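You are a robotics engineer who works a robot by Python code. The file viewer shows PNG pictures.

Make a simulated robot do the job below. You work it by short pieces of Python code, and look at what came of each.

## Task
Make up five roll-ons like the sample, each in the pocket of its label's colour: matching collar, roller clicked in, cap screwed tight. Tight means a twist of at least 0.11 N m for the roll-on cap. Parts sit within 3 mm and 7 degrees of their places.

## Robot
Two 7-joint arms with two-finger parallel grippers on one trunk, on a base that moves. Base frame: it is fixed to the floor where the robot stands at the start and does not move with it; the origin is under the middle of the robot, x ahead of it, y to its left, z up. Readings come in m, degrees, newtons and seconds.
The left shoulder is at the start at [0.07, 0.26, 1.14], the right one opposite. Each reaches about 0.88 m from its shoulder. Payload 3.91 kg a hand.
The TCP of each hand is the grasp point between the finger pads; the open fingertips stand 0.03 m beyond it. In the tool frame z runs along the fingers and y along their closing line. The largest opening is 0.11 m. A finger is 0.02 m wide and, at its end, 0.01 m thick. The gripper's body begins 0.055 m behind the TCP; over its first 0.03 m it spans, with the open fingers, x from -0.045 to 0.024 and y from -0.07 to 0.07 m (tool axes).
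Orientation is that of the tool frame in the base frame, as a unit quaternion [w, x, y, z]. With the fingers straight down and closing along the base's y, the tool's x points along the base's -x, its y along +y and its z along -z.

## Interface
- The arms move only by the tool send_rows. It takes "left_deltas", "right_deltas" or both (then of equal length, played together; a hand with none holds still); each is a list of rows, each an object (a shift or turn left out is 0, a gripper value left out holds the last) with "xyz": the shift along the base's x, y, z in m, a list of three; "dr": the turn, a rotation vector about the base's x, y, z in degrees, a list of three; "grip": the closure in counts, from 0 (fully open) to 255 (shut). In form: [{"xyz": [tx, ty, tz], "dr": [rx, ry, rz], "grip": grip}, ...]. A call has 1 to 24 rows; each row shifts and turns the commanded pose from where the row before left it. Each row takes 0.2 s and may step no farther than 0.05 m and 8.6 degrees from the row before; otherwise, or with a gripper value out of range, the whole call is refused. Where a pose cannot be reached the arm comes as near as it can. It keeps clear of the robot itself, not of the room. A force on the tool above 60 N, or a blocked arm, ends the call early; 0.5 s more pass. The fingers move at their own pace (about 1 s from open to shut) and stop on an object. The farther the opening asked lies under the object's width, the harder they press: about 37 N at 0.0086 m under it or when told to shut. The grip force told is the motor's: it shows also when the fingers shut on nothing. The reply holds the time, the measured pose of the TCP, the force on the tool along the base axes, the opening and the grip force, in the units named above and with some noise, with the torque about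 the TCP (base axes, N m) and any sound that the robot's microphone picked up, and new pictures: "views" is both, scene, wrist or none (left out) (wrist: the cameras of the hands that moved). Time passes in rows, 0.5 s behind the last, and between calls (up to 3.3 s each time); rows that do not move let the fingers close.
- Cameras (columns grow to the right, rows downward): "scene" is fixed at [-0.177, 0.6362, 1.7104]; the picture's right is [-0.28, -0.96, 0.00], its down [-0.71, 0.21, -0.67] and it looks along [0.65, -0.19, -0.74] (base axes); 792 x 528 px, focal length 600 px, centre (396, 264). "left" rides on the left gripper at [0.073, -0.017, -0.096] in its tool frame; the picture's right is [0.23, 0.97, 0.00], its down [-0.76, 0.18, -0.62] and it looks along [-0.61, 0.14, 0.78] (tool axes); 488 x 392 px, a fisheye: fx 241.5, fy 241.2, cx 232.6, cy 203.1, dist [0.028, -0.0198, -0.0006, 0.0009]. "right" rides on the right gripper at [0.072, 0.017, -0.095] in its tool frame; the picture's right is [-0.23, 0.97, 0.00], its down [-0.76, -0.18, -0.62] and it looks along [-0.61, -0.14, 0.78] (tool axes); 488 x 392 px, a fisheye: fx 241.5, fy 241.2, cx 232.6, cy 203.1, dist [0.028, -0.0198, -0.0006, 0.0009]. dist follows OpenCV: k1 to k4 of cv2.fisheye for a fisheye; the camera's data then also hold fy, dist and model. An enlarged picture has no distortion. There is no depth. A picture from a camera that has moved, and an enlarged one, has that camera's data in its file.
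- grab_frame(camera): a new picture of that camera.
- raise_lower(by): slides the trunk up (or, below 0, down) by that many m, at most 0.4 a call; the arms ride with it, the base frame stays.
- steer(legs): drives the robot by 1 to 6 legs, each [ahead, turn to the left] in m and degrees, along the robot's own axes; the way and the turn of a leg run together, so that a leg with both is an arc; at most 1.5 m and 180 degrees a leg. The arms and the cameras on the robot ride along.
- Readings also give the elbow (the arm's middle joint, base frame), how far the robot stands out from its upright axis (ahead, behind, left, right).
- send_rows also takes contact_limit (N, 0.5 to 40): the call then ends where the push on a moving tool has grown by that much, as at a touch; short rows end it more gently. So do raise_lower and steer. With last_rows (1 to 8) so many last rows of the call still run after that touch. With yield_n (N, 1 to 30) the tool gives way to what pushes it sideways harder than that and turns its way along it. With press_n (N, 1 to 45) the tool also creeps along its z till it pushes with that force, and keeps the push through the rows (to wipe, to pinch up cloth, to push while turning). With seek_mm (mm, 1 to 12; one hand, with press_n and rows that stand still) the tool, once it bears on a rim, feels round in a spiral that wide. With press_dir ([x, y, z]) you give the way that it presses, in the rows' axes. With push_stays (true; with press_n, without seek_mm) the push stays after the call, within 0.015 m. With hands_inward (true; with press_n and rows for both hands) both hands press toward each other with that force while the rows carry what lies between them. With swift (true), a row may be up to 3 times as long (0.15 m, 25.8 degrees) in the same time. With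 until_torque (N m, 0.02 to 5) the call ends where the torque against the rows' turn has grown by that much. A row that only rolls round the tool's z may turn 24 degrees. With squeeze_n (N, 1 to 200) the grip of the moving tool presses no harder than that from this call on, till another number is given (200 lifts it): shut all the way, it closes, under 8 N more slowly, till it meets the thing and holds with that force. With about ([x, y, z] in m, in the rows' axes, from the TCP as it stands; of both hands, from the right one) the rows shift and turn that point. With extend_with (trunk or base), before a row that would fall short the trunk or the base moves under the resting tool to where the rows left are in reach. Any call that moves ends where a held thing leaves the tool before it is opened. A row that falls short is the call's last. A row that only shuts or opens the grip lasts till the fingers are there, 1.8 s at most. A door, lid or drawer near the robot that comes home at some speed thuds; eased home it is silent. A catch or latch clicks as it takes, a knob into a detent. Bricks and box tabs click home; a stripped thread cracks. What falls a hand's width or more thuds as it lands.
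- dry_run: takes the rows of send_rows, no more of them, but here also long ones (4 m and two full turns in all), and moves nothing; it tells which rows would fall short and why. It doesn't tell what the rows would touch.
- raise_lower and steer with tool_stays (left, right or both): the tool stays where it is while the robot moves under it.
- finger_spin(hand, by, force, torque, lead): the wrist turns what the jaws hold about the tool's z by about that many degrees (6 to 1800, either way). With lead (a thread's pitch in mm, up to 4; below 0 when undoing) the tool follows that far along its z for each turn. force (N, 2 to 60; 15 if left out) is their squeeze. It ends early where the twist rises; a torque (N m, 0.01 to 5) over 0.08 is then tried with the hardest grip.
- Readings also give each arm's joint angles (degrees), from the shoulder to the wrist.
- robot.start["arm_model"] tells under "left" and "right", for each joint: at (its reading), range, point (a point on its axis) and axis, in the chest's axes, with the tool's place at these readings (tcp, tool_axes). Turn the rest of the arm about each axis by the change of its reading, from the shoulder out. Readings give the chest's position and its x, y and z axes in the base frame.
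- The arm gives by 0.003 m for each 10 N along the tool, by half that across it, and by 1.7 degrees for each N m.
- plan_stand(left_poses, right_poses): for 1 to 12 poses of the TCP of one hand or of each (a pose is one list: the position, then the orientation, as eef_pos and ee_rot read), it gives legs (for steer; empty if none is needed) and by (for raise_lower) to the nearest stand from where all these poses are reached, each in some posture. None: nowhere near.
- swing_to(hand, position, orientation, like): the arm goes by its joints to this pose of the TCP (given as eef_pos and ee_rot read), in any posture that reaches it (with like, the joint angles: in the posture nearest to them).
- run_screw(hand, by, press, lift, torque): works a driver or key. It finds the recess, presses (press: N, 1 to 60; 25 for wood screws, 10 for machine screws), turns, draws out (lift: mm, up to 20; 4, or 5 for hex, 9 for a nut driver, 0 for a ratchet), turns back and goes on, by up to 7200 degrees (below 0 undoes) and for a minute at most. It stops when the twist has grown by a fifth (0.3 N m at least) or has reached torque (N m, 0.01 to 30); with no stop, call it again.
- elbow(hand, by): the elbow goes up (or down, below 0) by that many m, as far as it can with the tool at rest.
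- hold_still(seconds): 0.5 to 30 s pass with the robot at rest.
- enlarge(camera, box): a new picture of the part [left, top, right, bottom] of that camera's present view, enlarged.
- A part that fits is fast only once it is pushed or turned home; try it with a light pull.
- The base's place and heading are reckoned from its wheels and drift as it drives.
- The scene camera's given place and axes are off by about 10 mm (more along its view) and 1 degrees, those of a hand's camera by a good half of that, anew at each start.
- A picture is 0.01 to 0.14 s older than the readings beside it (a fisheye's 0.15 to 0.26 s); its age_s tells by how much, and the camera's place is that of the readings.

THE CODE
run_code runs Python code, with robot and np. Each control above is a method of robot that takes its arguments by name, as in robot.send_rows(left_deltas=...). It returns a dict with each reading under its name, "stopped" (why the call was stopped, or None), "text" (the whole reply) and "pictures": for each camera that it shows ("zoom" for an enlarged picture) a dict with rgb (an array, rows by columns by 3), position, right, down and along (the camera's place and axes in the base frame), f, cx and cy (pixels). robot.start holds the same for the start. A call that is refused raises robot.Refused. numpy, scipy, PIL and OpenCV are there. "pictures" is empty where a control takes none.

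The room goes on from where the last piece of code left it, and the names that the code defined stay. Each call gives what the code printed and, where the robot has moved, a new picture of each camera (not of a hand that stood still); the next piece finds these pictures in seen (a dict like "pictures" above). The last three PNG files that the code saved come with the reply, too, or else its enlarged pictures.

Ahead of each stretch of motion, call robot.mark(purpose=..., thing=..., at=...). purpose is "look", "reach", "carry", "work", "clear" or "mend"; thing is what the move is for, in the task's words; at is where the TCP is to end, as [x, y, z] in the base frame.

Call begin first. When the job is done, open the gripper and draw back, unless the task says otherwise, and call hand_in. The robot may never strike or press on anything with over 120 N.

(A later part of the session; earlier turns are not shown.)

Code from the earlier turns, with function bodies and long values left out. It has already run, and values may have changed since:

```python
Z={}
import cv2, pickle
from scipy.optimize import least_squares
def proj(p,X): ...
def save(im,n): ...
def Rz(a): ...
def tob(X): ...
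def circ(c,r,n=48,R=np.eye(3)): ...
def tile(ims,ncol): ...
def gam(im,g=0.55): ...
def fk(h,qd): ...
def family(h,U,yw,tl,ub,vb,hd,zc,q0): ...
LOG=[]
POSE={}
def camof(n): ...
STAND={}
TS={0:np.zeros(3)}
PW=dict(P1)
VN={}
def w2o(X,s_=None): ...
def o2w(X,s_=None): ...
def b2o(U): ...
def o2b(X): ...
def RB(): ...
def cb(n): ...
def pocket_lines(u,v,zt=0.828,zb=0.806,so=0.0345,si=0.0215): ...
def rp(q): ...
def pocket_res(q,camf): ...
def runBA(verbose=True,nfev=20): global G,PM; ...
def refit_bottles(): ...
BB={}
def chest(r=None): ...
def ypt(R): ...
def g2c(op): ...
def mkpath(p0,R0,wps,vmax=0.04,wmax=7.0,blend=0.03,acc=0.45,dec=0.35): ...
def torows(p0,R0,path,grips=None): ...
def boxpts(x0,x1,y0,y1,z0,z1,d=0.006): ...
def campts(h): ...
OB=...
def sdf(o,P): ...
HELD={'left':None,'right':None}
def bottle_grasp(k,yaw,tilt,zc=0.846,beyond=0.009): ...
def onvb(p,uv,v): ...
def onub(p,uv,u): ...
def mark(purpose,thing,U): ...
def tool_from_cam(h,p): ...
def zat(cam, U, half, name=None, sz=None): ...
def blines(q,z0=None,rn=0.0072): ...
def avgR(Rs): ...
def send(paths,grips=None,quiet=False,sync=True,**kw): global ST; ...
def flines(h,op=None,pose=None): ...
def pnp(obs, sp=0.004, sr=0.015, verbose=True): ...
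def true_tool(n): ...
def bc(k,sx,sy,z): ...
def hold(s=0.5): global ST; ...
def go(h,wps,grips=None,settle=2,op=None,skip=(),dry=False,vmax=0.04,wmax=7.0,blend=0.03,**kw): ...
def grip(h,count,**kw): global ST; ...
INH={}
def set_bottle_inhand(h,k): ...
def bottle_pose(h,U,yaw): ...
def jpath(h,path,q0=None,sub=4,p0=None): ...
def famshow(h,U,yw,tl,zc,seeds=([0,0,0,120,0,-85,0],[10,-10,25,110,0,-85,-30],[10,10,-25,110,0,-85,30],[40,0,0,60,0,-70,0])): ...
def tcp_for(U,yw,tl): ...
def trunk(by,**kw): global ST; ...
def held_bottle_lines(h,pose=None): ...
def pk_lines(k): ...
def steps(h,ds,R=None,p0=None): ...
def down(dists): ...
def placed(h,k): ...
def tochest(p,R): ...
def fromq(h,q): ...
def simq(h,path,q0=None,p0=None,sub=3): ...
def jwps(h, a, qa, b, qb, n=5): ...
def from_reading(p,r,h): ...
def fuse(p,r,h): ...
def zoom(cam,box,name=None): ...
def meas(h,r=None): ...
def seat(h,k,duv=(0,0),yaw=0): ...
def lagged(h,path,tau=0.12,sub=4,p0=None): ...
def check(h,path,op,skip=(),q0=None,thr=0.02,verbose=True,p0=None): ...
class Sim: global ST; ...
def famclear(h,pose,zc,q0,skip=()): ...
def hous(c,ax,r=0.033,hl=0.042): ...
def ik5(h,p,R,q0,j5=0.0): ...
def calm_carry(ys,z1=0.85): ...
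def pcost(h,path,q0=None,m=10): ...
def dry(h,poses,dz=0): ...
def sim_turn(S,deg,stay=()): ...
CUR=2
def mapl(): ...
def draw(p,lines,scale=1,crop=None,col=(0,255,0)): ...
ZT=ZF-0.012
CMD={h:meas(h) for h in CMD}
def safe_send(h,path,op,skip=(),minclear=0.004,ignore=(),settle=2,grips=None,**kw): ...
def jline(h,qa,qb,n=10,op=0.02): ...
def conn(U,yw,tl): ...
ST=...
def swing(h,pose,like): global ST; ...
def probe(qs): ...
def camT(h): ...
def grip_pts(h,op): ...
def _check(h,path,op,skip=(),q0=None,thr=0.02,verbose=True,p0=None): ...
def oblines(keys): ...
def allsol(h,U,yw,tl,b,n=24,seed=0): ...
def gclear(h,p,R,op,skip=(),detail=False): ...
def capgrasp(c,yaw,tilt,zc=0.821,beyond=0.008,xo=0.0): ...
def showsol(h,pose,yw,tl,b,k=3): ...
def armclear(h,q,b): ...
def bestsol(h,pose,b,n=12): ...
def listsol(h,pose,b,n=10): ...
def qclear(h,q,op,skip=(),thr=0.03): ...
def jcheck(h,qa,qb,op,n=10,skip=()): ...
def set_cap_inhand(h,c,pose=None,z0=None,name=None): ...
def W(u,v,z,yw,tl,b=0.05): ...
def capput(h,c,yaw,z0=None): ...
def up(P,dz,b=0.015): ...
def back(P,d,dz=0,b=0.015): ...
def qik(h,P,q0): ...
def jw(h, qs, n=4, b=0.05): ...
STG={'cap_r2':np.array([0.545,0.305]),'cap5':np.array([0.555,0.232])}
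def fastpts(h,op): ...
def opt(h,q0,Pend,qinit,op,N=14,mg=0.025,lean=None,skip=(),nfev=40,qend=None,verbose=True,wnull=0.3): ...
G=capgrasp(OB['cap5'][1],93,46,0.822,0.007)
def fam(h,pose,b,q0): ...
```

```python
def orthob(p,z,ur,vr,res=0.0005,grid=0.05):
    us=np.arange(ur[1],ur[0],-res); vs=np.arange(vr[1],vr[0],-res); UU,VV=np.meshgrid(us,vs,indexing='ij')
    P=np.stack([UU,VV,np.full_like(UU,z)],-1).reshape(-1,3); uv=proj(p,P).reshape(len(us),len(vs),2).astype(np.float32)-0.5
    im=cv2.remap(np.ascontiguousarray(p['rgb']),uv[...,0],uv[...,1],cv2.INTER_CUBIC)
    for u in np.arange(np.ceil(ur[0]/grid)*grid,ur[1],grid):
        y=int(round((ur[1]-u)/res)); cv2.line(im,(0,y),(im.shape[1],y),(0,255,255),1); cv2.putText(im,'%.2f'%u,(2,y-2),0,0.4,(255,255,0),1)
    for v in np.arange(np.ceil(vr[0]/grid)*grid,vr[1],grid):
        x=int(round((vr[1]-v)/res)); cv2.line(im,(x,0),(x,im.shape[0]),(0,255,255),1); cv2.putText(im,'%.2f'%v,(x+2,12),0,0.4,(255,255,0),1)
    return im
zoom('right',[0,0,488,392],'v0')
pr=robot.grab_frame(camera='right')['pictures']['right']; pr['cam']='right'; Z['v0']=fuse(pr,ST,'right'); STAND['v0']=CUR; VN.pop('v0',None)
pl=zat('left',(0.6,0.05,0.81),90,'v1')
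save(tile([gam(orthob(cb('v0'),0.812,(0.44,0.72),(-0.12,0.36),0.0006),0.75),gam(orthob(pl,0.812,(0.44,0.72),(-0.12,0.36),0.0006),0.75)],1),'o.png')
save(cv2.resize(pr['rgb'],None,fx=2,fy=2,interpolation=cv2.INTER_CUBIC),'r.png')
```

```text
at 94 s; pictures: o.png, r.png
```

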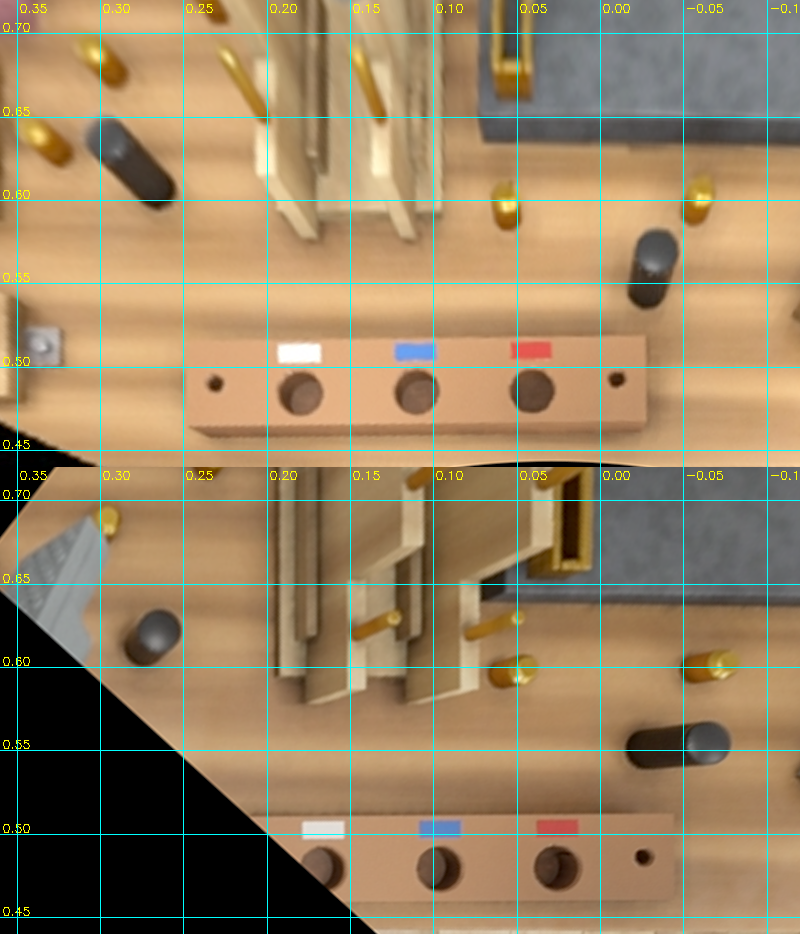

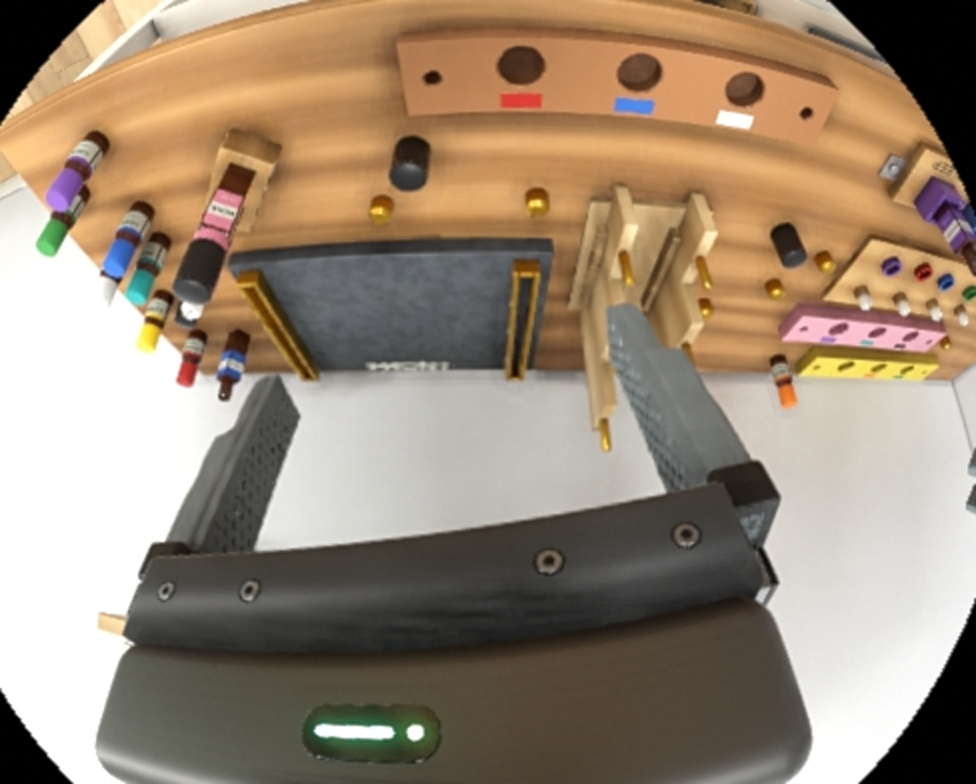

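```python
OB['nut3']=('c',np.array([0.598,0.056]),0.008,0.816); OB['nut4']=('c',np.array([0.600,-0.059]),0.008,0.816)
OB['brown']=('b',[0.46,-0.03,0.79],[0.519,0.252,0.818]); OB['plate']=('b',[0.636,-0.215,0.79],[0.855,0.075,0.820])
STG={'cap_r2':np.array([0.602,0.0]),'cap5':np.array([0.553,0.04])}
with Sim() as S:
    sim_turn(S,27.5); S.trunk(-0.06); h='right'
    G=capgrasp(OB['cap_r2'][1],-92,38,0.821,0.008); CMD[h]=G; ST['right_joint angles']=qik(h,G,[9,36,-4,68,13,-86,89]).tolist()
    set_cap_inhand('right',OB['cap_r2'][1],name='cap_r2')
    L=back(G,0.02,0.035); qL=qik(h,L,ST['right_joint angles'])
    Pq=capput(h,STG['cap_r2'],-8); qP=qik(h,Pq,[-15,20,-15,112,0,-65,50]); H=up(Pq,0.03); qH=qik(h,H,qP); print(qP.round(0))
    wps,Q=opt(h,qL,H,[qH],0.024,N=10)
    S.run(h,[L]+wps+[Pq],0.024); HELD[h]=None; OB['st1']=('c',STG['cap_r2'],0.012,0.831)
    L=back(Pq,0.02,0.03); qL=qik(h,L,ST['right_joint angles'])
    G=capgrasp(OB['cap5'][1],95,45,0.822,0.007); qG=qik(h,G,[43,3,63,38,-22,-94,-104]); pre=back(G,0.04,0.012); qp=qik(h,pre,qG)
    wps,Q=opt(h,qL,pre,[[10,20,10,100,0,-70,-20],[30,2,50,75,-30,-93,-70],qp],0.036,N=16,mg=0.022,nfev=60)
    S.run(h,[L]+wps+[G],0.036,skip=('cap5',))
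    set_cap_inhand('right',OB['cap5'][1],name='cap5')
    L=back(G,0.025,0.025); qL=qik(h,L,ST['right_joint angles'])
    Pq=capput(h,STG['cap5'],15); qP=qik(h,Pq,[-15,20,-15,112,0,-55,20]); H=up(Pq,0.035); qH=qik(h,H,qP)
    wps,Q=opt(h,qL,H,[[30,2,50,75,-30,-93,-70],[10,20,10,100,0,-70,-20],qH],0.024,N=16,mg=0.022,nfev=60)
    S.run(h,[L]+wps+[Pq],0.024)
```

```text
[-20.  34. -23. 116.  26. -61.  36.]
opt cost 72.6 in 3.9s
    [ -1.  32.  12.  93.   5. -83.  72.] [ 0.711 -0.232  0.898] [-68.  35.   6.] clr 0.025 viol 0.0
    [ -7.  26.  19. 101.  -6. -66.  64.] [ 0.721 -0.19   0.908] [-46.  42.  13.] clr 0.025 viol 0.5
    [-15.  26.  15. 109.  -6. -53.  57.] [ 0.704 -0.124  0.909] [-26.  49.  14.] clr 0.025 viol 0.0
    [-22.  22.   7. 116.   4. -49.  40.] [ 0.655 -0.058  0.897] [-14.  51.   9.] clr 0.026 viol 0.0
    [-24.  16.  -2. 122.  17. -64.  18.] [0.589 0.002 0.868] [-8. 38.  0.] clr 0.022 viol 8.5
right rows 19 ik err 0.0003 joint margin 20 1 [  8.  38.  -2.  79.  13. -95.  87.] end q [-24.  17.  -4. 116.  17. -59.  21.] max dq [3. 2. 4. 7. 5. 7. 9.] elbow [ 0.185 -0.091  1.008] 
  near: {'held/table': (0.0002, 18), 'finger/table': (0.0087, 18), 'finger/cap_r1': (0.0112, 18), 'finger/lemon': (0.0116, 0), 'held/lemon': (0.0141, 0), 'finger/plate': (0.0183, 18)}
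  with lag: {'finger/lemon': (0.0079, 0.0), 'body/CALM': (0.0121, 0.0), 'held/lemon': (0.0105, 0.0), 'held/plate': (0.0163, 17.5)}
opt cost 48.6 in 8.1s
    [-19.  15.  -6. 116.  32. -49.  -1.] [ 0.643 -0.007  0.886] [-6. 52. -8.] clr 0.023 viol 0.0
    [ -7.  16.  -7. 107.  34. -55. -10.] [ 0.708 -0.013  0.882] [ -2.  49. -16.] clr 0.022 viol 0.1
    [  3.  16.  -2.  98.  20. -69. -13.] [ 0.759 -0.018  0.88 ] [  7.  36. -19.] clr 0.022 viol 0.1
    [ 13.   8.  18.  91.  -1. -80. -25.] [ 0.783 -0.023  0.882] [ 20.  23. -15.] clr 0.023 viol 0.0
    [ 24.   1.  42.  84. -18. -87. -45.] [ 0.795 -0.025  0.881] [35. 22. -5.] clr 0.022 viol 0.0
    [ 35.  -2.  64.  75. -30. -96. -65.] [ 0.8   -0.01   0.887] [52. 29.  1.] clr 0.022 viol 0.0
    [  42.   -2.   73.   66.  -36. -105.  -79.] [0.8   0.041 0.894] [74. 38.  3.] clr 0.022 viol 0.0
    [  45.    2.   71.   45.  -39. -104.  -90.] [0.802 0.101 0.879] [95. 45. -0.] clr 0.003 viol 0.0
right rows 25 ik err 0.0003 joint margin 8 16 [ 38.  -2.  69.  72. -37. -99. -65.] end q [ 43.   5.  63.  34. -37. -91. -89.] max dq [ 7.  4. 10.  8. 10.  8.  8.] elbow [0.541 0.052 1.087] 
  near: {'finger/st1': (0.006, 0), 'body/frR2': (0.0083, 24), 'finger/frR2': (0.0098, 24), 'finger/table': (0.0102, 24), 'body/back': (0.014, 22), 'cam/plate': (0.0147, 24), 'finger/cap_r1': (0.0167, 0), 'body/chanL': (0.0193, 24), 'j6/ledge': (0.0194, 16)}
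  with lag: {'finger/plate': (0.018, 0.0), 'finger/cap_r1': (0.0101, 0.0), 'finger/chanL': (0.0183, 20.75), 'finger/nut3': (0.0184, 0.0)}
opt cost 47.3 in 8.0s
    [  46.   -2.   84.   65.  -47. -106.  -77.] [0.806 0.041 0.906] [73. 43. -1.] clr 0.022 viol 0.1
    [ 39.  -2.  74.  73. -42. -95. -65.] [ 0.81  -0.006  0.897] [56. 36. -3.] clr 0.022 viol 0.1
    [ 26.  -1.  49.  84. -31. -84. -49.] [ 0.802 -0.017  0.889] [ 44.  26. -10.] clr 0.022 viol 0.0
    [ 11.   3.  27.  95. -16. -74. -36.] [ 0.779 -0.013  0.887] [ 35.  28. -21.] clr 0.022 viol 0.0
    [ -2.   2.  21. 105.  -6. -57. -34.] [ 0.735 -0.006  0.886] [ 26.  42. -27.] clr 0.022 viol 0.5
    [-13.  -2.  24. 115. -16. -50. -23.] [0.668 0.004 0.895] [ 22.  49. -25.] clr 0.024 viol 0.0
    [-23.  -2.  26. 123. -28. -48.  -3.] [0.6   0.018 0.897] [ 20.  49. -15.] clr 0.022 viol 0.1
    [-30.  -2.  26. 125. -36. -45.  18.] [0.537 0.036 0.873] [15. 45. -0.] clr 0.027 viol 0.0
right rows 22 ik err 0.0003 joint margin 1 21 [-28.  -9.  31. 118. -37. -41.   9.] end q [-28.  -9.  31. 118. -37. -41.   9.] max dq [ 7.  4. 11.  8.  9.  8. 12.] elbow [0.113 0.043 1.007] 
  near: {'held/table': (0.0002, 21), 'finger/table': (0.0102, 21), 'finger/brown': (0.0125, 21), 'body/frR2': (0.0151, 0), 'body/back': (0.0153, 0), 'finger/frR2': (0.0167, 0), 'j6/ledge': (0.0188, 6)}
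  CHEST risk [-28.  -9.  31. 118. -37. -41.   9.]
  with lag: {'body/frR2': (0.0089, 0.0), 'cam/plate': (0.0161, 0.0)}
at 94 s; pictures: none, as the robot has not moved
```

```python
mark('reach','cap at the far right',capgrasp(OB['cap_r2'][1],-92,38)[0])
ST=robot.steer(legs=[[0,27.5]]); LOG.append({k:v for k,v in ST.items() if k!='pictures'})
print(ST['text'])
TS[3]=TS[2].copy(); CUR=3
if not ST['stopped']: trunk(-0.06)
hold(0.5)
for h in CMD: CMD[h]=meas(h); print(h,CMD[h][0],ypt(CMD[h][1]))
print(chest())
```

```text
t: 95.7
left_eef_pos: [0.3248, 0.6528, 1.0516]
left_ee_rot: [-0.193, 0.868, -0.141, 0.436]
left_ft_force: [-0.7, -0.1, 0.0]
left_torque: [-0.04, -0.02, 0.0]
left_opening: 0.0355
left_grip_force: 0.1
left_joint angles: [-22.1, 8.1, -12.2, 138.1, 0.2, -57.8, 150.1]
left_elbow: [-0.1194, 0.5548, 1.0544]
right_eef_pos: [0.5015, 0.3068, 1.0298]
right_ee_rot: [0.237, -0.408, 0.881, 0.036]
right_ft_force: [0.7, 0.2, -0.1]
right_torque: [0.0, 0.02, -0.01]
right_opening: 0.1099
right_grip_force: 0.0
right_joint angles: [-4.9, 10.2, -20.1, 135.1, 1.0, -100.2, -0.6]
right_elbow: [0.2649, 0.0441, 1.0374]
trunk travel left (down, up): [-0.924, 0.016]
robot x, y, heading: [0.0623, 0.294, 27.0]
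stands out: [0.44, 0.284, 0.367, 0.384]
chest position: [0.0607, 0.2969, 1.4138]
chest axes: [[0.89, 0.456, 0.0], [-0.456, 0.89, 0.0006], [0.0003, -0.0005, 1.0]]
stops so far: 1
trunk [0.0606, 0.298, 1.3539] None {'left': (array([0.4624, 0.5745, 0.9932]), 0.0355), 'right': (array([0.5684, 0.2026, 0.9709]), 0.1099)} ['stops so far: 1']
left [0.4623 0.5745 0.9927] [163.88 -55.38 -27.34]
right [0.5683 0.2024 0.9705] [36.81 27.01 -7.51]
(array([0.1347, 0.2769, 1.3539]), array([[ 0.9615, -0.2748,  0.0001],
       [ 0.2748,  0.9615,  0.0001],
       [-0.0001, -0.0001,  1.    ]]))
at 97 s; pictures: scene, right, left
```

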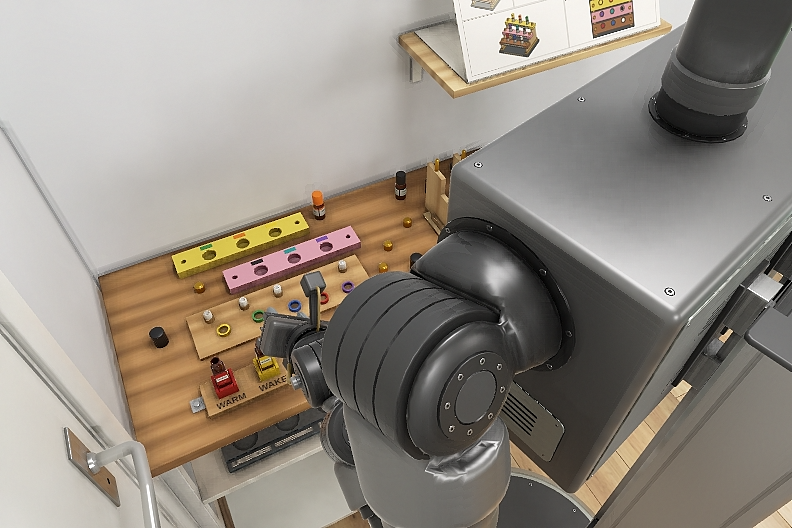

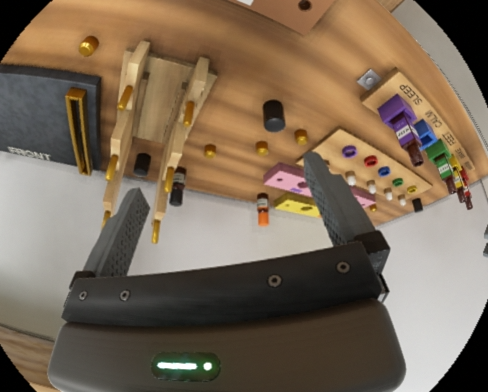

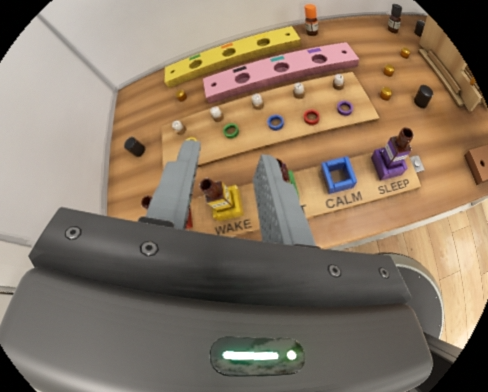

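```python
def marks(n,keys,col=(0,255,0)):
    p=cb(n); im=np.ascontiguousarray(p['rgb']).copy(); H_,W_=im.shape[:2]
    for k in keys:
        U=tob(PW[k]) if isinstance(k,str) else np.asarray(k)
        if (U-p['position'])@p['along']<0.01: continue
        c=proj(p,U)
        if 0<c[0]<W_ and 0<c[1]<H_:
            cv2.drawMarker(im,(int(round(c[0]-.5)),int(round(c[1]-.5))),col,cv2.MARKER_CROSS,9,1)
            if isinstance(k,str): print(n,k,c.round(1))
    return im
keys=[k for k in PW if k not in ('WAKE','FEET','SLEEP','WARM')]
zat('left',(0.64,0.45,0.82),55,'a1'); zat('left',(0.64,0.64,0.82),60,'a2'); zat('right',(0.66,0.30,0.82),60,'a3'); zat('right',(0.72,0.14,0.88),70,'a4')
print(Z['a1']['rgb'].shape)
save(tile([marks(n,keys) for n in ('a1','a2')],2),'o1.png'); save(tile([marks(n,keys) for n in ('a3','a4')],2),'o2.png')
```

```text
(488, 488, 3)
a1 col_purple [273.5 310.1]
a1 col_red [150.6 352.2]
a1 col_blue [ 35.1 375.6]
a1 rol5 [268.9 196.9]
a1 rol4 [117.1 249.5]
a1 nut1 [465.9 217.2]
a1 pinkR [309.9  81.8]
a2 col_yellow [227.8 301.5]
a2 col_green [371.2 253.7]
a2 rol3 [466.4 123.1]
a2 rol1 [172.6 224.2]
a2 rol2 [313.8 175. ]
a3 rol5 [431.5 381.6]
a3 cap_mid [241.8 200.2]
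a3 nut1 [342.6 261.2]
a3 nut2 [192.4 307. ]
a3 pinkR [255.  406.9]
a4 peg2R [207.  270.8]
a4 peg3R [191.4 425.2]
a4 peg3L [350.9 444.2]
a4 cap5 [314.8 259.9]
at 97 s; pictures: o1.png, o2.png
```

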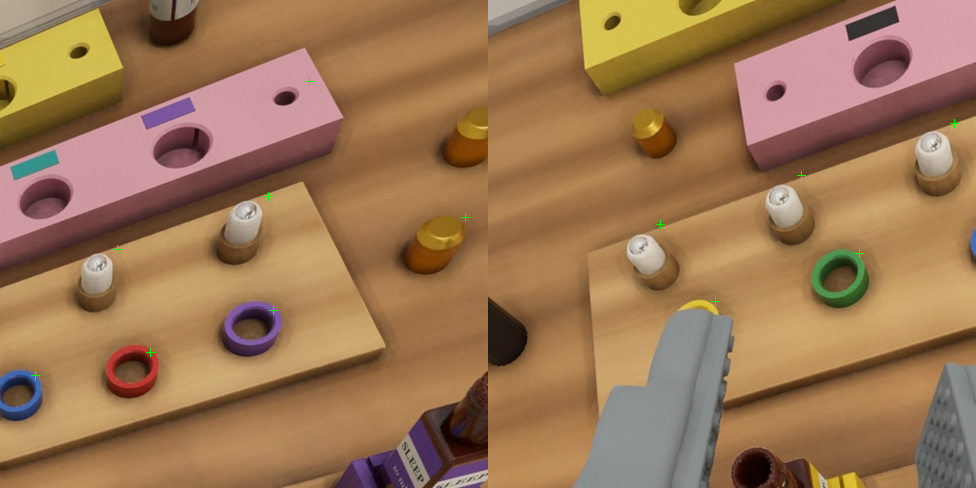

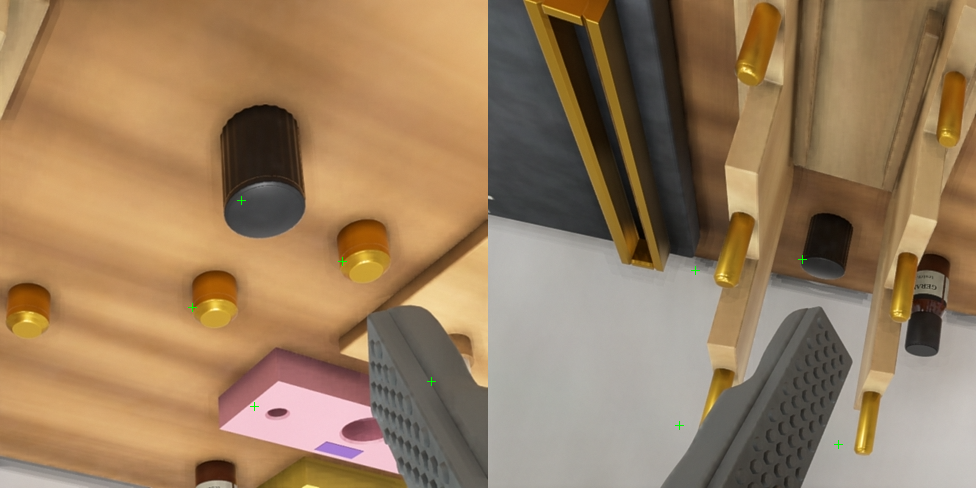

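```python
def fitstand(obs,verbose=True):
    # obs: {view:{key or point: uv}}; solves the stand offset plus a small error per camera place
    groups={}
    for n in obs:
        VN.pop(n,None); key=(camof(n),tuple(np.round(Z[n]['position']/0.01))); groups.setdefault(camof(n)+str(POSE[n]['t']),[]).append(n)
    gs_=list(groups.values())
    def rf(x):
        TS[CUR]=x[:3].copy(); r=[]
        for i,g in enumerate(gs_):
            for n in g:
                VN[n]=x[3+6*i:9+6*i].copy(); p=cb(n)
                for k,uv in obs[n].items(): r+=list((proj(p,tob(PW[k]) if isinstance(k,str) else np.array(k))-uv)/1.5)
        return np.r_[r,x[3:]/np.tile([.0006,.0006,.0006,.002,.002,.002],len(gs_))]
    s=least_squares(rf,np.r_[TS[CUR],np.zeros(6*len(gs_))],x_scale=0.01,loss='soft_l1'); rf(s.x)
    print('TS',TS[CUR],'sd',np.sqrt(np.diag(np.linalg.inv(s.jac.T@s.jac)))[:3],'view',s.x[3:].round(4)); 
    if verbose: print((s.fun[:-6*len(gs_)]*1.5).round(1))
    for h in CMD: CMD[h]=meas(h)
    c,Rc=chest(); print('chest',c,'heading',np.degrees(np.arctan2(Rc[1,0],Rc[0,0])))
O3={'a1':{'col_purple':(252.5,325),'col_red':(132,368.5),'col_blue':(18,392),'rol5':(249,210),'rol4':(98,263),'nut1':(445,230),'pinkR':(285.5,96)},
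'a2':{'col_green':(352,274),'rol3':(443,141),'rol1':(150,245),'rol2':(292,195)},
'a3':{'cap_mid':(264.5,209.5),'nut1':(365.5,271),'nut2':(216,317),'pinkR':(277,413)},
'a4':{'peg2R':(237,281),'peg3L':(375,452),'cap5':(336,267)}}
fitstand(O3)
def caplines(c,z0=None,r=0.012,hh=0.031):
    z0=ZT if z0 is None else z0; return [circ([c[0],c[1],z0],r),circ([c[0],c[1],z0+hh],r)]
save(tile([draw(cb('a3'),caplines(OB['cap_mid'][1])),draw(cb('a4'),caplines(OB['cap5'][1])+oblines(['frR2','frR1','frL2','chanL','geranium']))],2),'o1.png')
```

```text
TS [ 0.0269 -0.011  -0.0225] sd [0.0008 0.0008 0.0028] view [ 0.0003 -0.0002  0.0004 -0.0002  0.0017 -0.0008  0.0003 -0.0004  0.      0.0034  0.0004 -0.0005]
[ 1.2 -1.2  0.3 -1.8 -0.3 -1.  -1.8  1.  -0.6  1.5 -2.3 -0.2  1.1 -0.7 -0.8 -0.6  1.1  1.2  2.   0.6  0.5  0.3  2.4  1.2  0.1 -2.1 -0.7 -1.7 -0.5  0.1  0.6  0.9 -0.1 -1.7 -0.9  0.8]
chest [0.1361 0.2763 1.3539] heading 14.993803713898181
at 97 s; pictures: o1.png
```

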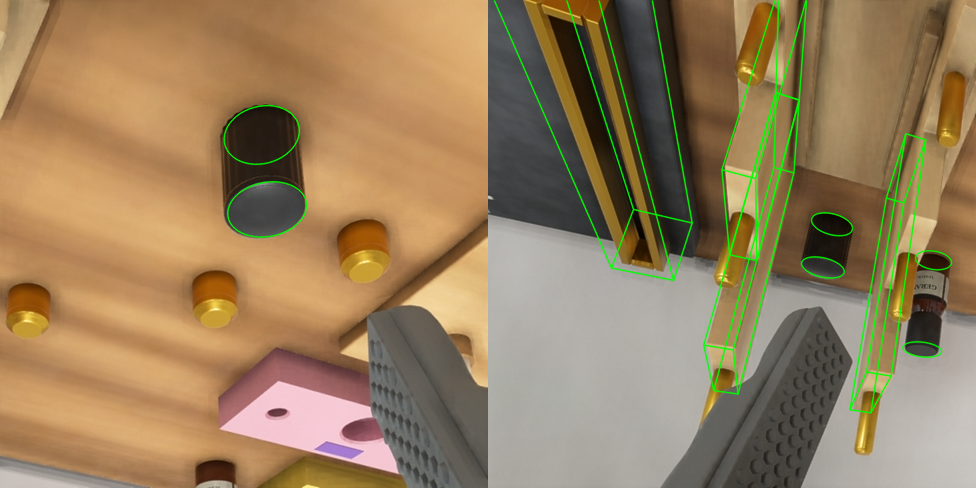

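```python
h='right'
G=capgrasp(OB['cap_r2'][1],-92,38,0.821,0.008)
qG=qik(h,G,[9,38,-2,69,-7,-86,107]); pre=back(G,0.05,0.008); qp=qik(h,pre,qG)
wps,Q=opt(h,ST['right_joint angles'],pre,[qp],0.05,mg=0.03)
path=mkpath(*CMD[h],wps,vmax=0.04,wmax=7.5)
ops=np.maximum(0.038,0.11-0.02*np.maximum(0,np.arange(len(path))-1))
mark('reach','cap at the far right',G[0])
r=safe_send(h,path,ops,minclear=0.008,grips={0:g2c(0.038)})
```

```text
opt cost 46.8 in 3.9s
    [ -4.  17. -18. 129.  -0. -98.  22.] [0.603 0.134 0.941] [14. 26. -7.] clr 0.031 viol 1.7
    [  -4.   27.  -17.  126.   -1. -102.   43.] [0.609 0.051 0.927] [ -6.  25. -11.] clr 0.030 viol 0.0
    [  -2.   33.  -18.  117.    1. -102.   61.] [ 0.63  -0.014  0.902] [-27.  28. -13.] clr 0.033 viol 0.0
    [  -0.   38.  -19.  110.    5. -104.   76.] [ 0.649 -0.078  0.897] [-49.  34. -12.] clr 0.040 viol 0.0
    [   2.   42.  -18.  102.   10. -106.   87.] [ 0.661 -0.144  0.903] [-69.  40.  -9.] clr 0.030 viol 0.0
    [   5.   43.  -16.   92.   14. -103.   94.] [ 0.679 -0.206  0.899] [-84.  43.  -3.] clr 0.030 viol 0.0
    [  8.  38.  -6.  80.  14. -97.  89.] [ 0.705 -0.242  0.886] [-92.  38.   0.] clr 0.016 viol 0.0
right rows 20 ik err 0.0003 joint margin 9 15 [   2.   42.  -17.  100.    8. -106.   91.] end q [  8.  38.  -5.  80.  12. -97.  91.] max dq [2. 3. 5. 7. 2. 4. 8.] elbow [ 0.402 -0.162  1.062] 
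  near: {}
right U [ 0.7032 -0.2419  0.8839] ypt [-91.78  38.15  -0.18] err mm [-1.4 -0.1 -1.9] deg [-0.15  0.19  0.22] read-cam [-0.  -0.5 -0.9] 
  F [0.8 0.8 0.6] T [ 0.01 -0.   -0.01] open 0.038 gf 0.1 q [8.2, 38.2, -5.3, 80.1, 13.3, -97.1, 90.1] elbow [ 0.403 -0.16   1.064] chest z 1.3539
t 102.1 stopped: None ["right joints allow a turn about the tool's z of: [140.0, -340.0]", 'stops so far: 1']
at 102 s; pictures: scene, right
```

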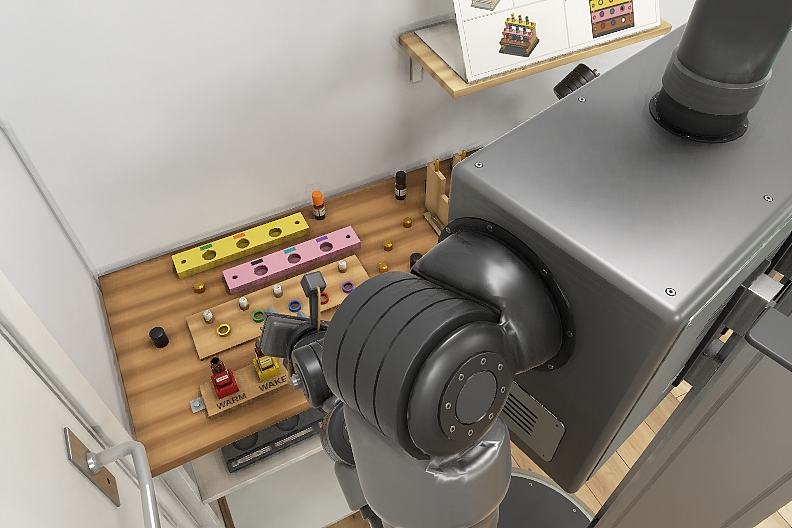

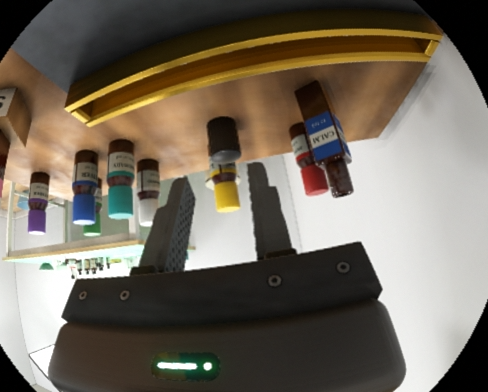

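```python
p1=zat('right',(0.703,-0.286,0.83),55,'b1'); p2=zat('right',(0.778,-0.264,0.84),70,'b2')
CMD['right']=meas('right')
L1=caplines(OB['cap_r2'][1])+oblines(['lemon'])+flines('right')
save(tile([gam(draw(p1,L1,2),0.7),gam(draw(p2,blines(BB['CALM'])+oblines(['patch']),2),0.7)],2),'o1.png')
```

```text
at 102 s; pictures: o1.png
```

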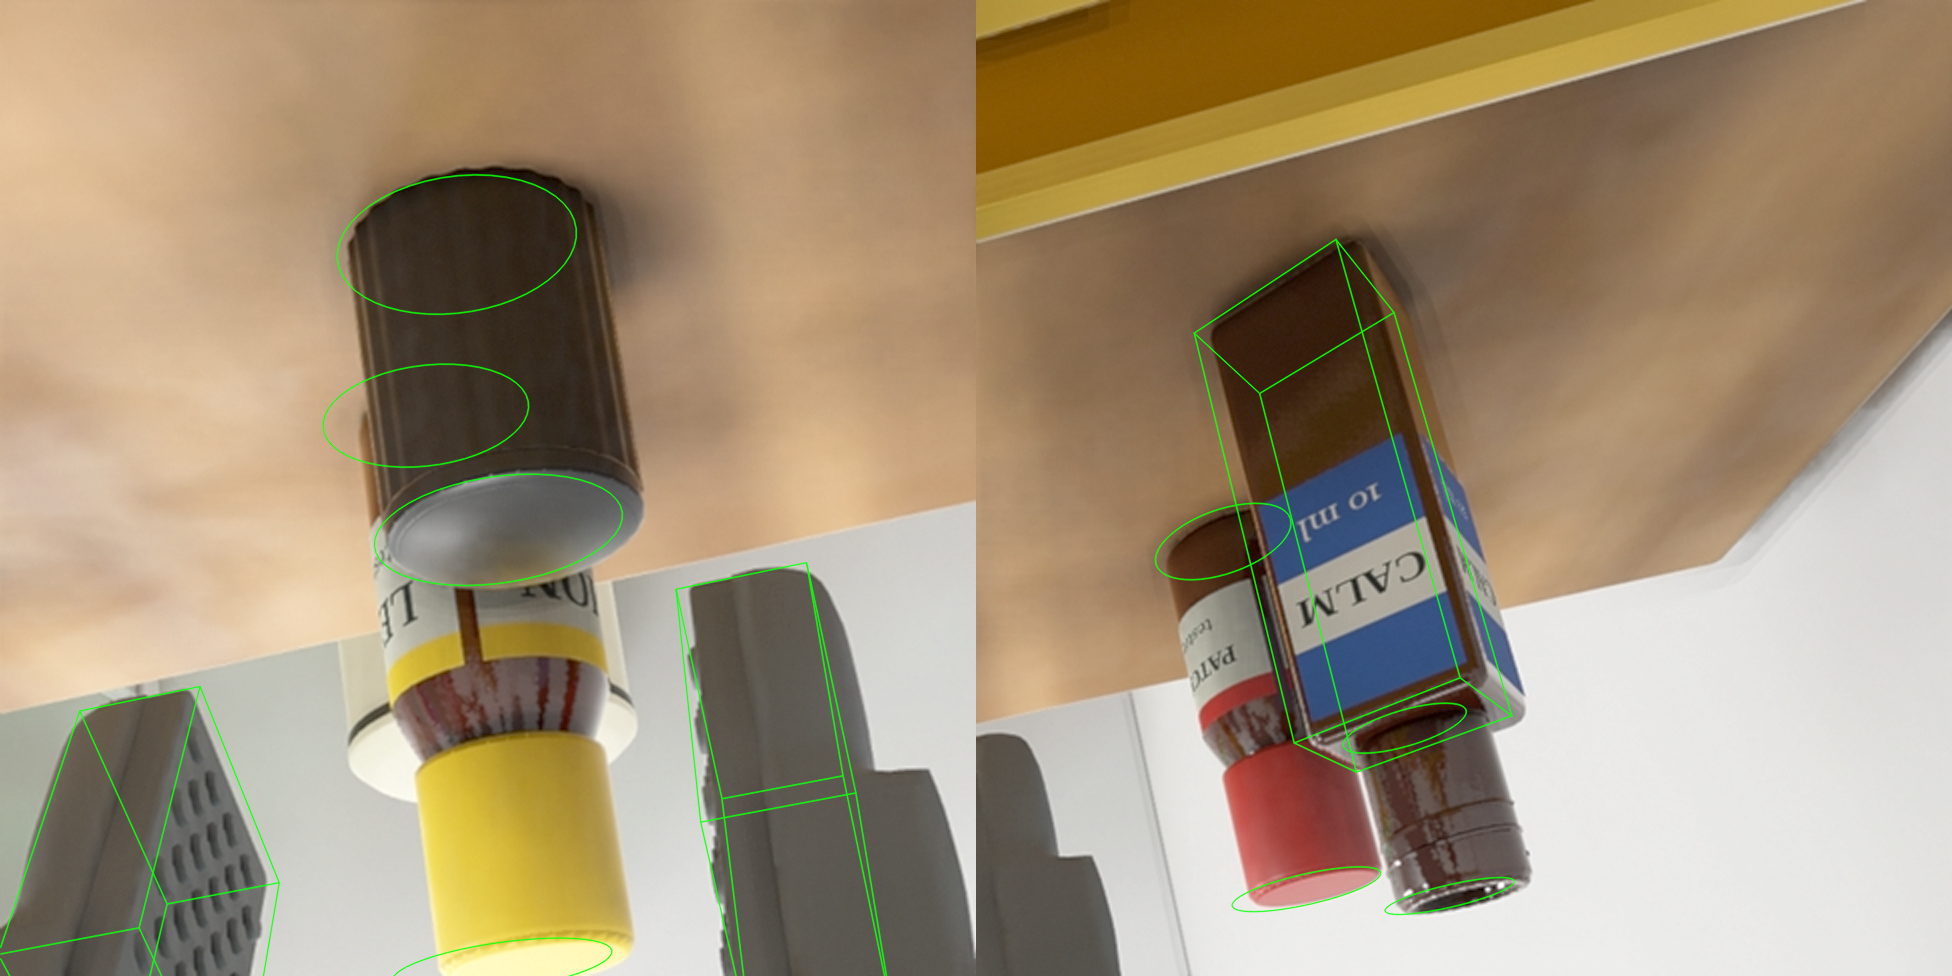

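```python
OB['cap_r2']=('c',np.array([0.7046,-0.2858]),0.0125,0.831); OB['lemon']=('c',np.array([0.696,-0.318]),0.012,0.866); OB['CALM']=('c',np.array([0.780,-0.2637]),0.0141,0.883)
G=capgrasp(OB['cap_r2'][1],-92,38,0.821,0.008)
path=mkpath(*CMD[h],[back(G,0.02,0.002,0.01),G],vmax=0.025)
r=safe_send(h,path,0.038,skip=('cap_r2',),settle=1)
if r and not r['stopped']:
    grip(h,255,squeeze_n=20)
```

```text
right rows 4 ik err 0.0002 joint margin 20 0 [  8.  38.  -5.  78.  13. -95.  90.] end q [ 10.  36.  -4.  68.  12. -86.  90.] max dq [1. 1. 1. 4. 0. 4. 0.] elbow [ 0.407 -0.15   1.057] 
  near: {'finger/table': (0.0087, 3), 'finger/lemon': (0.0108, 3), 'body/CALM': (0.0113, 3)}
right U [ 0.7068 -0.273   0.8395] ypt [-92.28  37.72   0.  ] err mm [ 1.7 -0.8  1.2] deg [ 0.28 -0.01 -0.28] read-cam [ 0.3 -1.6 -0.8] 
  F [ 0.5 -0.2  0.7] T [-0.   -0.02  0.01] open 0.038 gf 0.1 q [9.8, 36.0, -3.2, 68.1, 12.6, -86.3, 88.8] elbow [ 0.409 -0.149  1.056] chest z 1.3539
t 103.4 stopped: None ["right joints allow a turn about the tool's z of: [250.0, -360.0]", 'stops so far: 1']
open 0.0242 gf 17.5 F [-0.4  0.5  0.8] ["right joints allow a turn about the tool's z of: [250.0, -360.0]", 'stops so far: 1']
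at 105 s; pictures: scene, right
```

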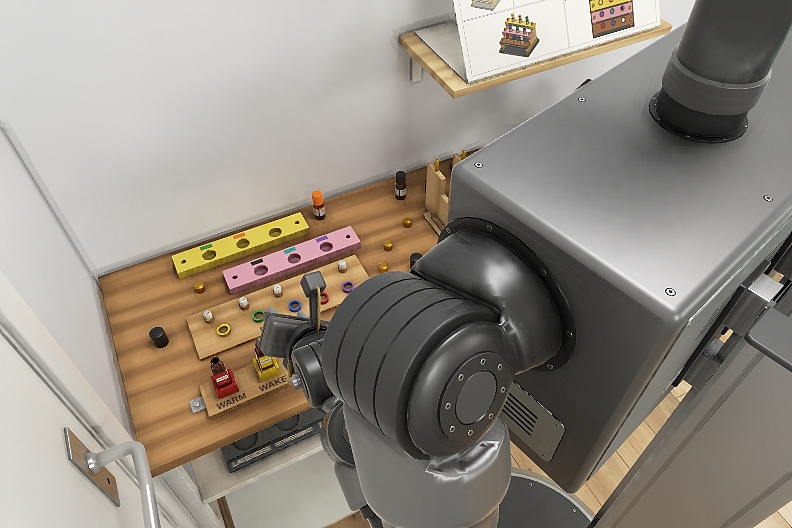

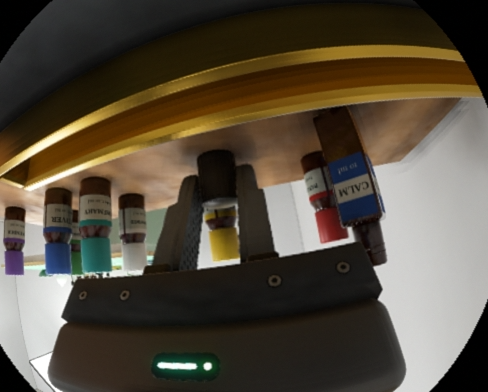

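```python
CMD[h]=meas(h)
zat('right',(0.778,-0.264,0.845),85,'b3'); p1=zat('right',(0.7046,-0.286,0.82),55,'b4')
G=CMD[h]; c=OB['cap_r2'][1].copy(); set_cap_inhand(h,c,name='cap_r2'); d=INH[h][0].copy(); d[1]=0; INH[h]=(d,INH[h][1]); print(INH)
save(tile([gam(draw(p1,caplines((G[0]+G[1]@d)[:2],r=0.0125),2),0.6),gam(draw(cb('b3'),blines(BB['CALM']),2),0.7)],2),'o1.png')
L=back(G,0.015,0.04); qL=qik(h,L,ST['right_joint angles'])
for yw in (-8,8):
    Pq=capput(h,STG['cap_r2'],yw); qP=qik(h,Pq,[-15,28,-20,112,0,-62,45]); H=up(Pq,0.03); qH=qik(h,H,qP); print(qP.round(0))
    wps,Q=opt(h,qL,H,[qH],0.024,N=10,qend=qH,mg=0.028)
    path=mkpath(*CMD[h],[L]+wps+[up(Pq,0.006)]); check(h,path,0.024); print(simq(h,path)[::2].round(0))
```

```text
{'left': (array([0.0009, 0.    , 0.0652]), np.float64(2.88)), 'right': (array([0.0133, 0.    , 0.0401]), np.float64(37.66))}
[-20.  33. -22. 117.  26. -61.  36.]
opt cost 79.3 in 3.4s
    [ -3.  34.   8.  93.   6. -83.  75.] [ 0.708 -0.234  0.897] [-68.  37.   5.] clr 0.028 viol 0.0
    [ -9.  31.  14. 101.  -3. -66.  68.] [ 0.722 -0.195  0.912] [-46.  44.  12.] clr 0.028 viol 0.8
    [-16.  31.   9. 109.  -2. -53.  61.] [ 0.707 -0.128  0.913] [-26.  50.  13.] clr 0.028 viol 0.0
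    [-22.  28.   1. 116.   9. -49.  45.] [ 0.659 -0.059  0.903] [-13.  52.   9.] clr 0.028 viol 0.0
    [-24.  22.  -8. 122.  20. -65.  23.] [0.588 0.002 0.87 ] [-8. 38.  0.] clr 0.022 viol 9.1
right rows 19 ik err 0.0003 joint margin 20 1 [  8.  38.  -2.  79.  13. -95.  87.] end q [-23.  23. -10. 118.  20. -61.  26.] max dq [3. 2. 4. 6. 5. 7. 8.] elbow [ 0.2   -0.122  1.019] 
  near: {'held/table': (0.0062, 18), 'finger/lemon': (0.0117, 0), 'held/lemon': (0.0125, 0), 'finger/cap_r1': (0.0151, 18), 'finger/table': (0.0162, 18), 'held/plate': (0.0196, 16)}
  with lag: {'finger/table': (0.0117, 0.0), 'finger/lemon': (0.009, 0.0), 'body/CALM': (0.0131, 0.0), 'held/table': (0.0017, 0.0), 'held/lemon': (0.0097, 0.0), 'held/plate': (0.0165, 17.5)}
[[  9.  37.  -3.  72.  13. -90.  88.]
 [  5.  38.   1.  83.  11. -93.  84.]
 [ -1.  36.   6.  91.   8. -86.  77.]
 [ -5.  33.  11.  97.   3. -77.  72.]
 [ -9.  31.  14. 101.  -2. -67.  68.]
 [-14.  32.  12. 106.  -4. -57.  65.]
 [-19.  32.   5. 112.   3. -51.  56.]
 [-24.  28.  -2. 118.  12. -51.  40.]
 [-24.  24.  -8. 122.  19. -62.  27.]
 [-23.  23. -10. 118.  20. -61.  26.]]
[-25.  37. -11. 116.  -5. -51.  47.]
opt cost 33.6 in 3.0s
    [ -3.  39.   1.  93.   8. -84.  80.] [ 0.708 -0.232  0.899] [-68.  40.   4.] clr 0.028 viol 0.0
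    [-10.  41.   3. 101.   2. -66.  74.] [ 0.723 -0.199  0.911] [-44.  46.   7.] clr 0.028 viol 0.8
    [-17.  44.   0. 108.  -2. -54.  70.] [ 0.707 -0.142  0.912] [-22.  48.   6.] clr 0.034 viol 0.1
    [-23.  46.  -5. 116.  -5. -51.  63.] [ 0.659 -0.072  0.904] [-6. 46.  3.] clr 0.030 viol 0.0
    [-24.  43. -13. 121.  -7. -54.  55.] [ 0.588 -0.002  0.87 ] [ 8. 38.  0.] clr 0.022 viol 2.5
right rows 19 ik err 0.0003 joint margin 20 1 [  8.  38.  -2.  79.  13. -95.  87.] end q [-24.  41. -14. 117.  -3. -51.  51.] max dq [3. 2. 3. 7. 2. 5. 4.] elbow [ 0.246 -0.215  1.076] 
  near: {'held/table': (0.0062, 18), 'finger/lemon': (0.0118, 0), 'held/lemon': (0.0125, 0), 'finger/table': (0.0162, 18), 'held/plate': (0.0198, 16)}
  with lag: {'finger/table': (0.0117, 0.0), 'finger/lemon': (0.009, 0.0), 'body/CALM': (0.0131, 0.0), 'held/table': (0.0017, 0.0), 'held/lemon': (0.0098, 0.0), 'held/plate': (0.0162, 17.5)}
[[  9.  37.  -3.  72.  13. -90.  88.]
 [  5.  39.  -1.  84.  12. -93.  85.]
 [ -1.  39.   0.  92.   9. -86.  81.]
 [ -6.  40.   2.  97.   6. -77.  77.]
 [-10.  41.   2. 101.   2. -67.  74.]
 [-15.  42.   2. 105.  -1. -58.  72.]
 [-19.  44.  -1. 111.  -3. -53.  68.]
 [-23.  45.  -5. 117.  -5. -51.  63.]
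 [-24.  44. -11. 121.  -7. -53.  57.]
 [-24.  41. -14. 117.  -3. -51.  51.]]
at 105 s; pictures: o1.png
```

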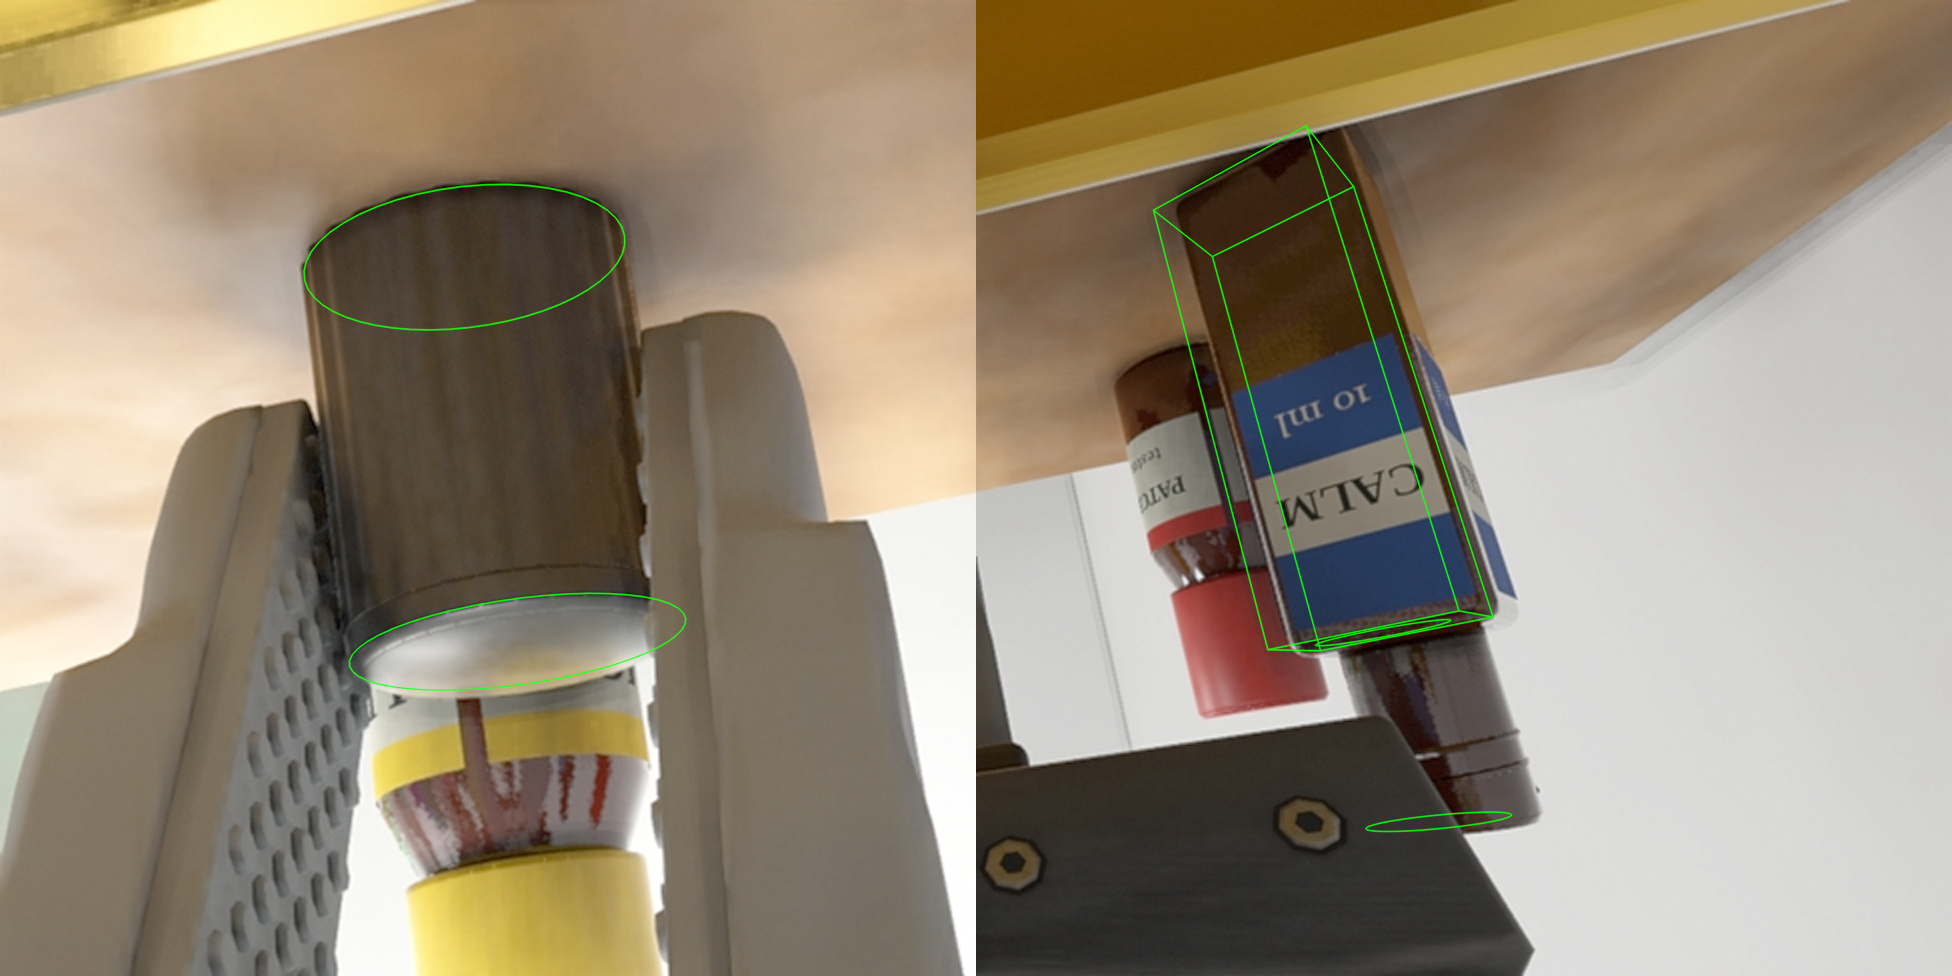

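```python
mark('carry','cap from the far right',Pq[0])
r=safe_send(h,path,0.024,settle=0)
if r and not r['stopped']:
    print(CMD[h][0]-Pq[0])
    CMD[h]=path[-1]
    r=send({h:steps(h,down([0.003,0.002,0.001,0.001,0.001]))},contact_limit=2.5)
    print('cap base',CMD[h][0]+CMD[h][1]@INH[h][0])
```

```text
right rows 19 ik err 0.0003 joint margin 20 1 [  8.  38.  -2.  79.  13. -95.  87.] end q [-24.  41. -14. 117.  -3. -51.  51.] max dq [3. 2. 3. 7. 2. 5. 4.] elbow [ 0.246 -0.215  1.076] 
  near: {'held/table': (0.0062, 18), 'finger/lemon': (0.0118, 0), 'held/lemon': (0.0125, 0), 'finger/table': (0.0162, 18), 'held/plate': (0.0198, 16)}
  with lag: {'finger/table': (0.0117, 0.0), 'finger/lemon': (0.009, 0.0), 'body/CALM': (0.0131, 0.0), 'held/table': (0.0017, 0.0), 'held/lemon': (0.0098, 0.0), 'held/plate': (0.0162, 17.5)}
right U [ 0.5888 -0.0022  0.8462] ypt [ 7.84 37.92  0.34] err mm [ 0.6 -0.2  0.4] deg [ 0.37 -0.21 -0.16] read-cam [-0.8 -0.5 -1.2] 
  F [0.1 1.1 0.2] T [ 0.    0.01 -0.04] open 0.0242 gf 17.2 q [-24.1, 41.6, -14.5, 117.2, -2.8, -50.7, 51.4] elbow [ 0.246 -0.218  1.076] chest z 1.3538
t 108.8 stopped: None ["right joints allow a turn about the tool's z of: [150.0, -240.0]", 'stops so far: 1']
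[ 0.0006 -0.0002  0.0064]
right U [ 0.5895 -0.0022  0.8401] ypt [ 7.85 37.93  0.46] err mm [ 1.3 -0.3  2.2] deg [ 0.49 -0.2  -0.15] read-cam [-0.2 -0.5 -0.8] 
  F [0.7 0.4 0.2] T [ 0.03 -0.01  0.  ] open 0.0242 gf 17.5 q [-24.0, 41.0, -14.8, 116.0, -2.0, -49.7, 50.3] elbow [ 0.245 -0.216  1.077] chest z 1.3537
t 110.4 stopped: stopped in row 5 (right hand): the force on the tool changed by as much as was asked; the commanded pose now lies on the row's line, as far along as the tool got ["right joints allow a turn about the tool's z of: [160.0, -240.0]", 'stops so far: 1', "stopped in row 5 (right hand): the force on the tool changed by as much as was asked; the commanded pose now lies on the row's line, as far along as the tool got"]
cap base [0.6035 0.     0.8003]
at 110 s; pictures: scene, right
```

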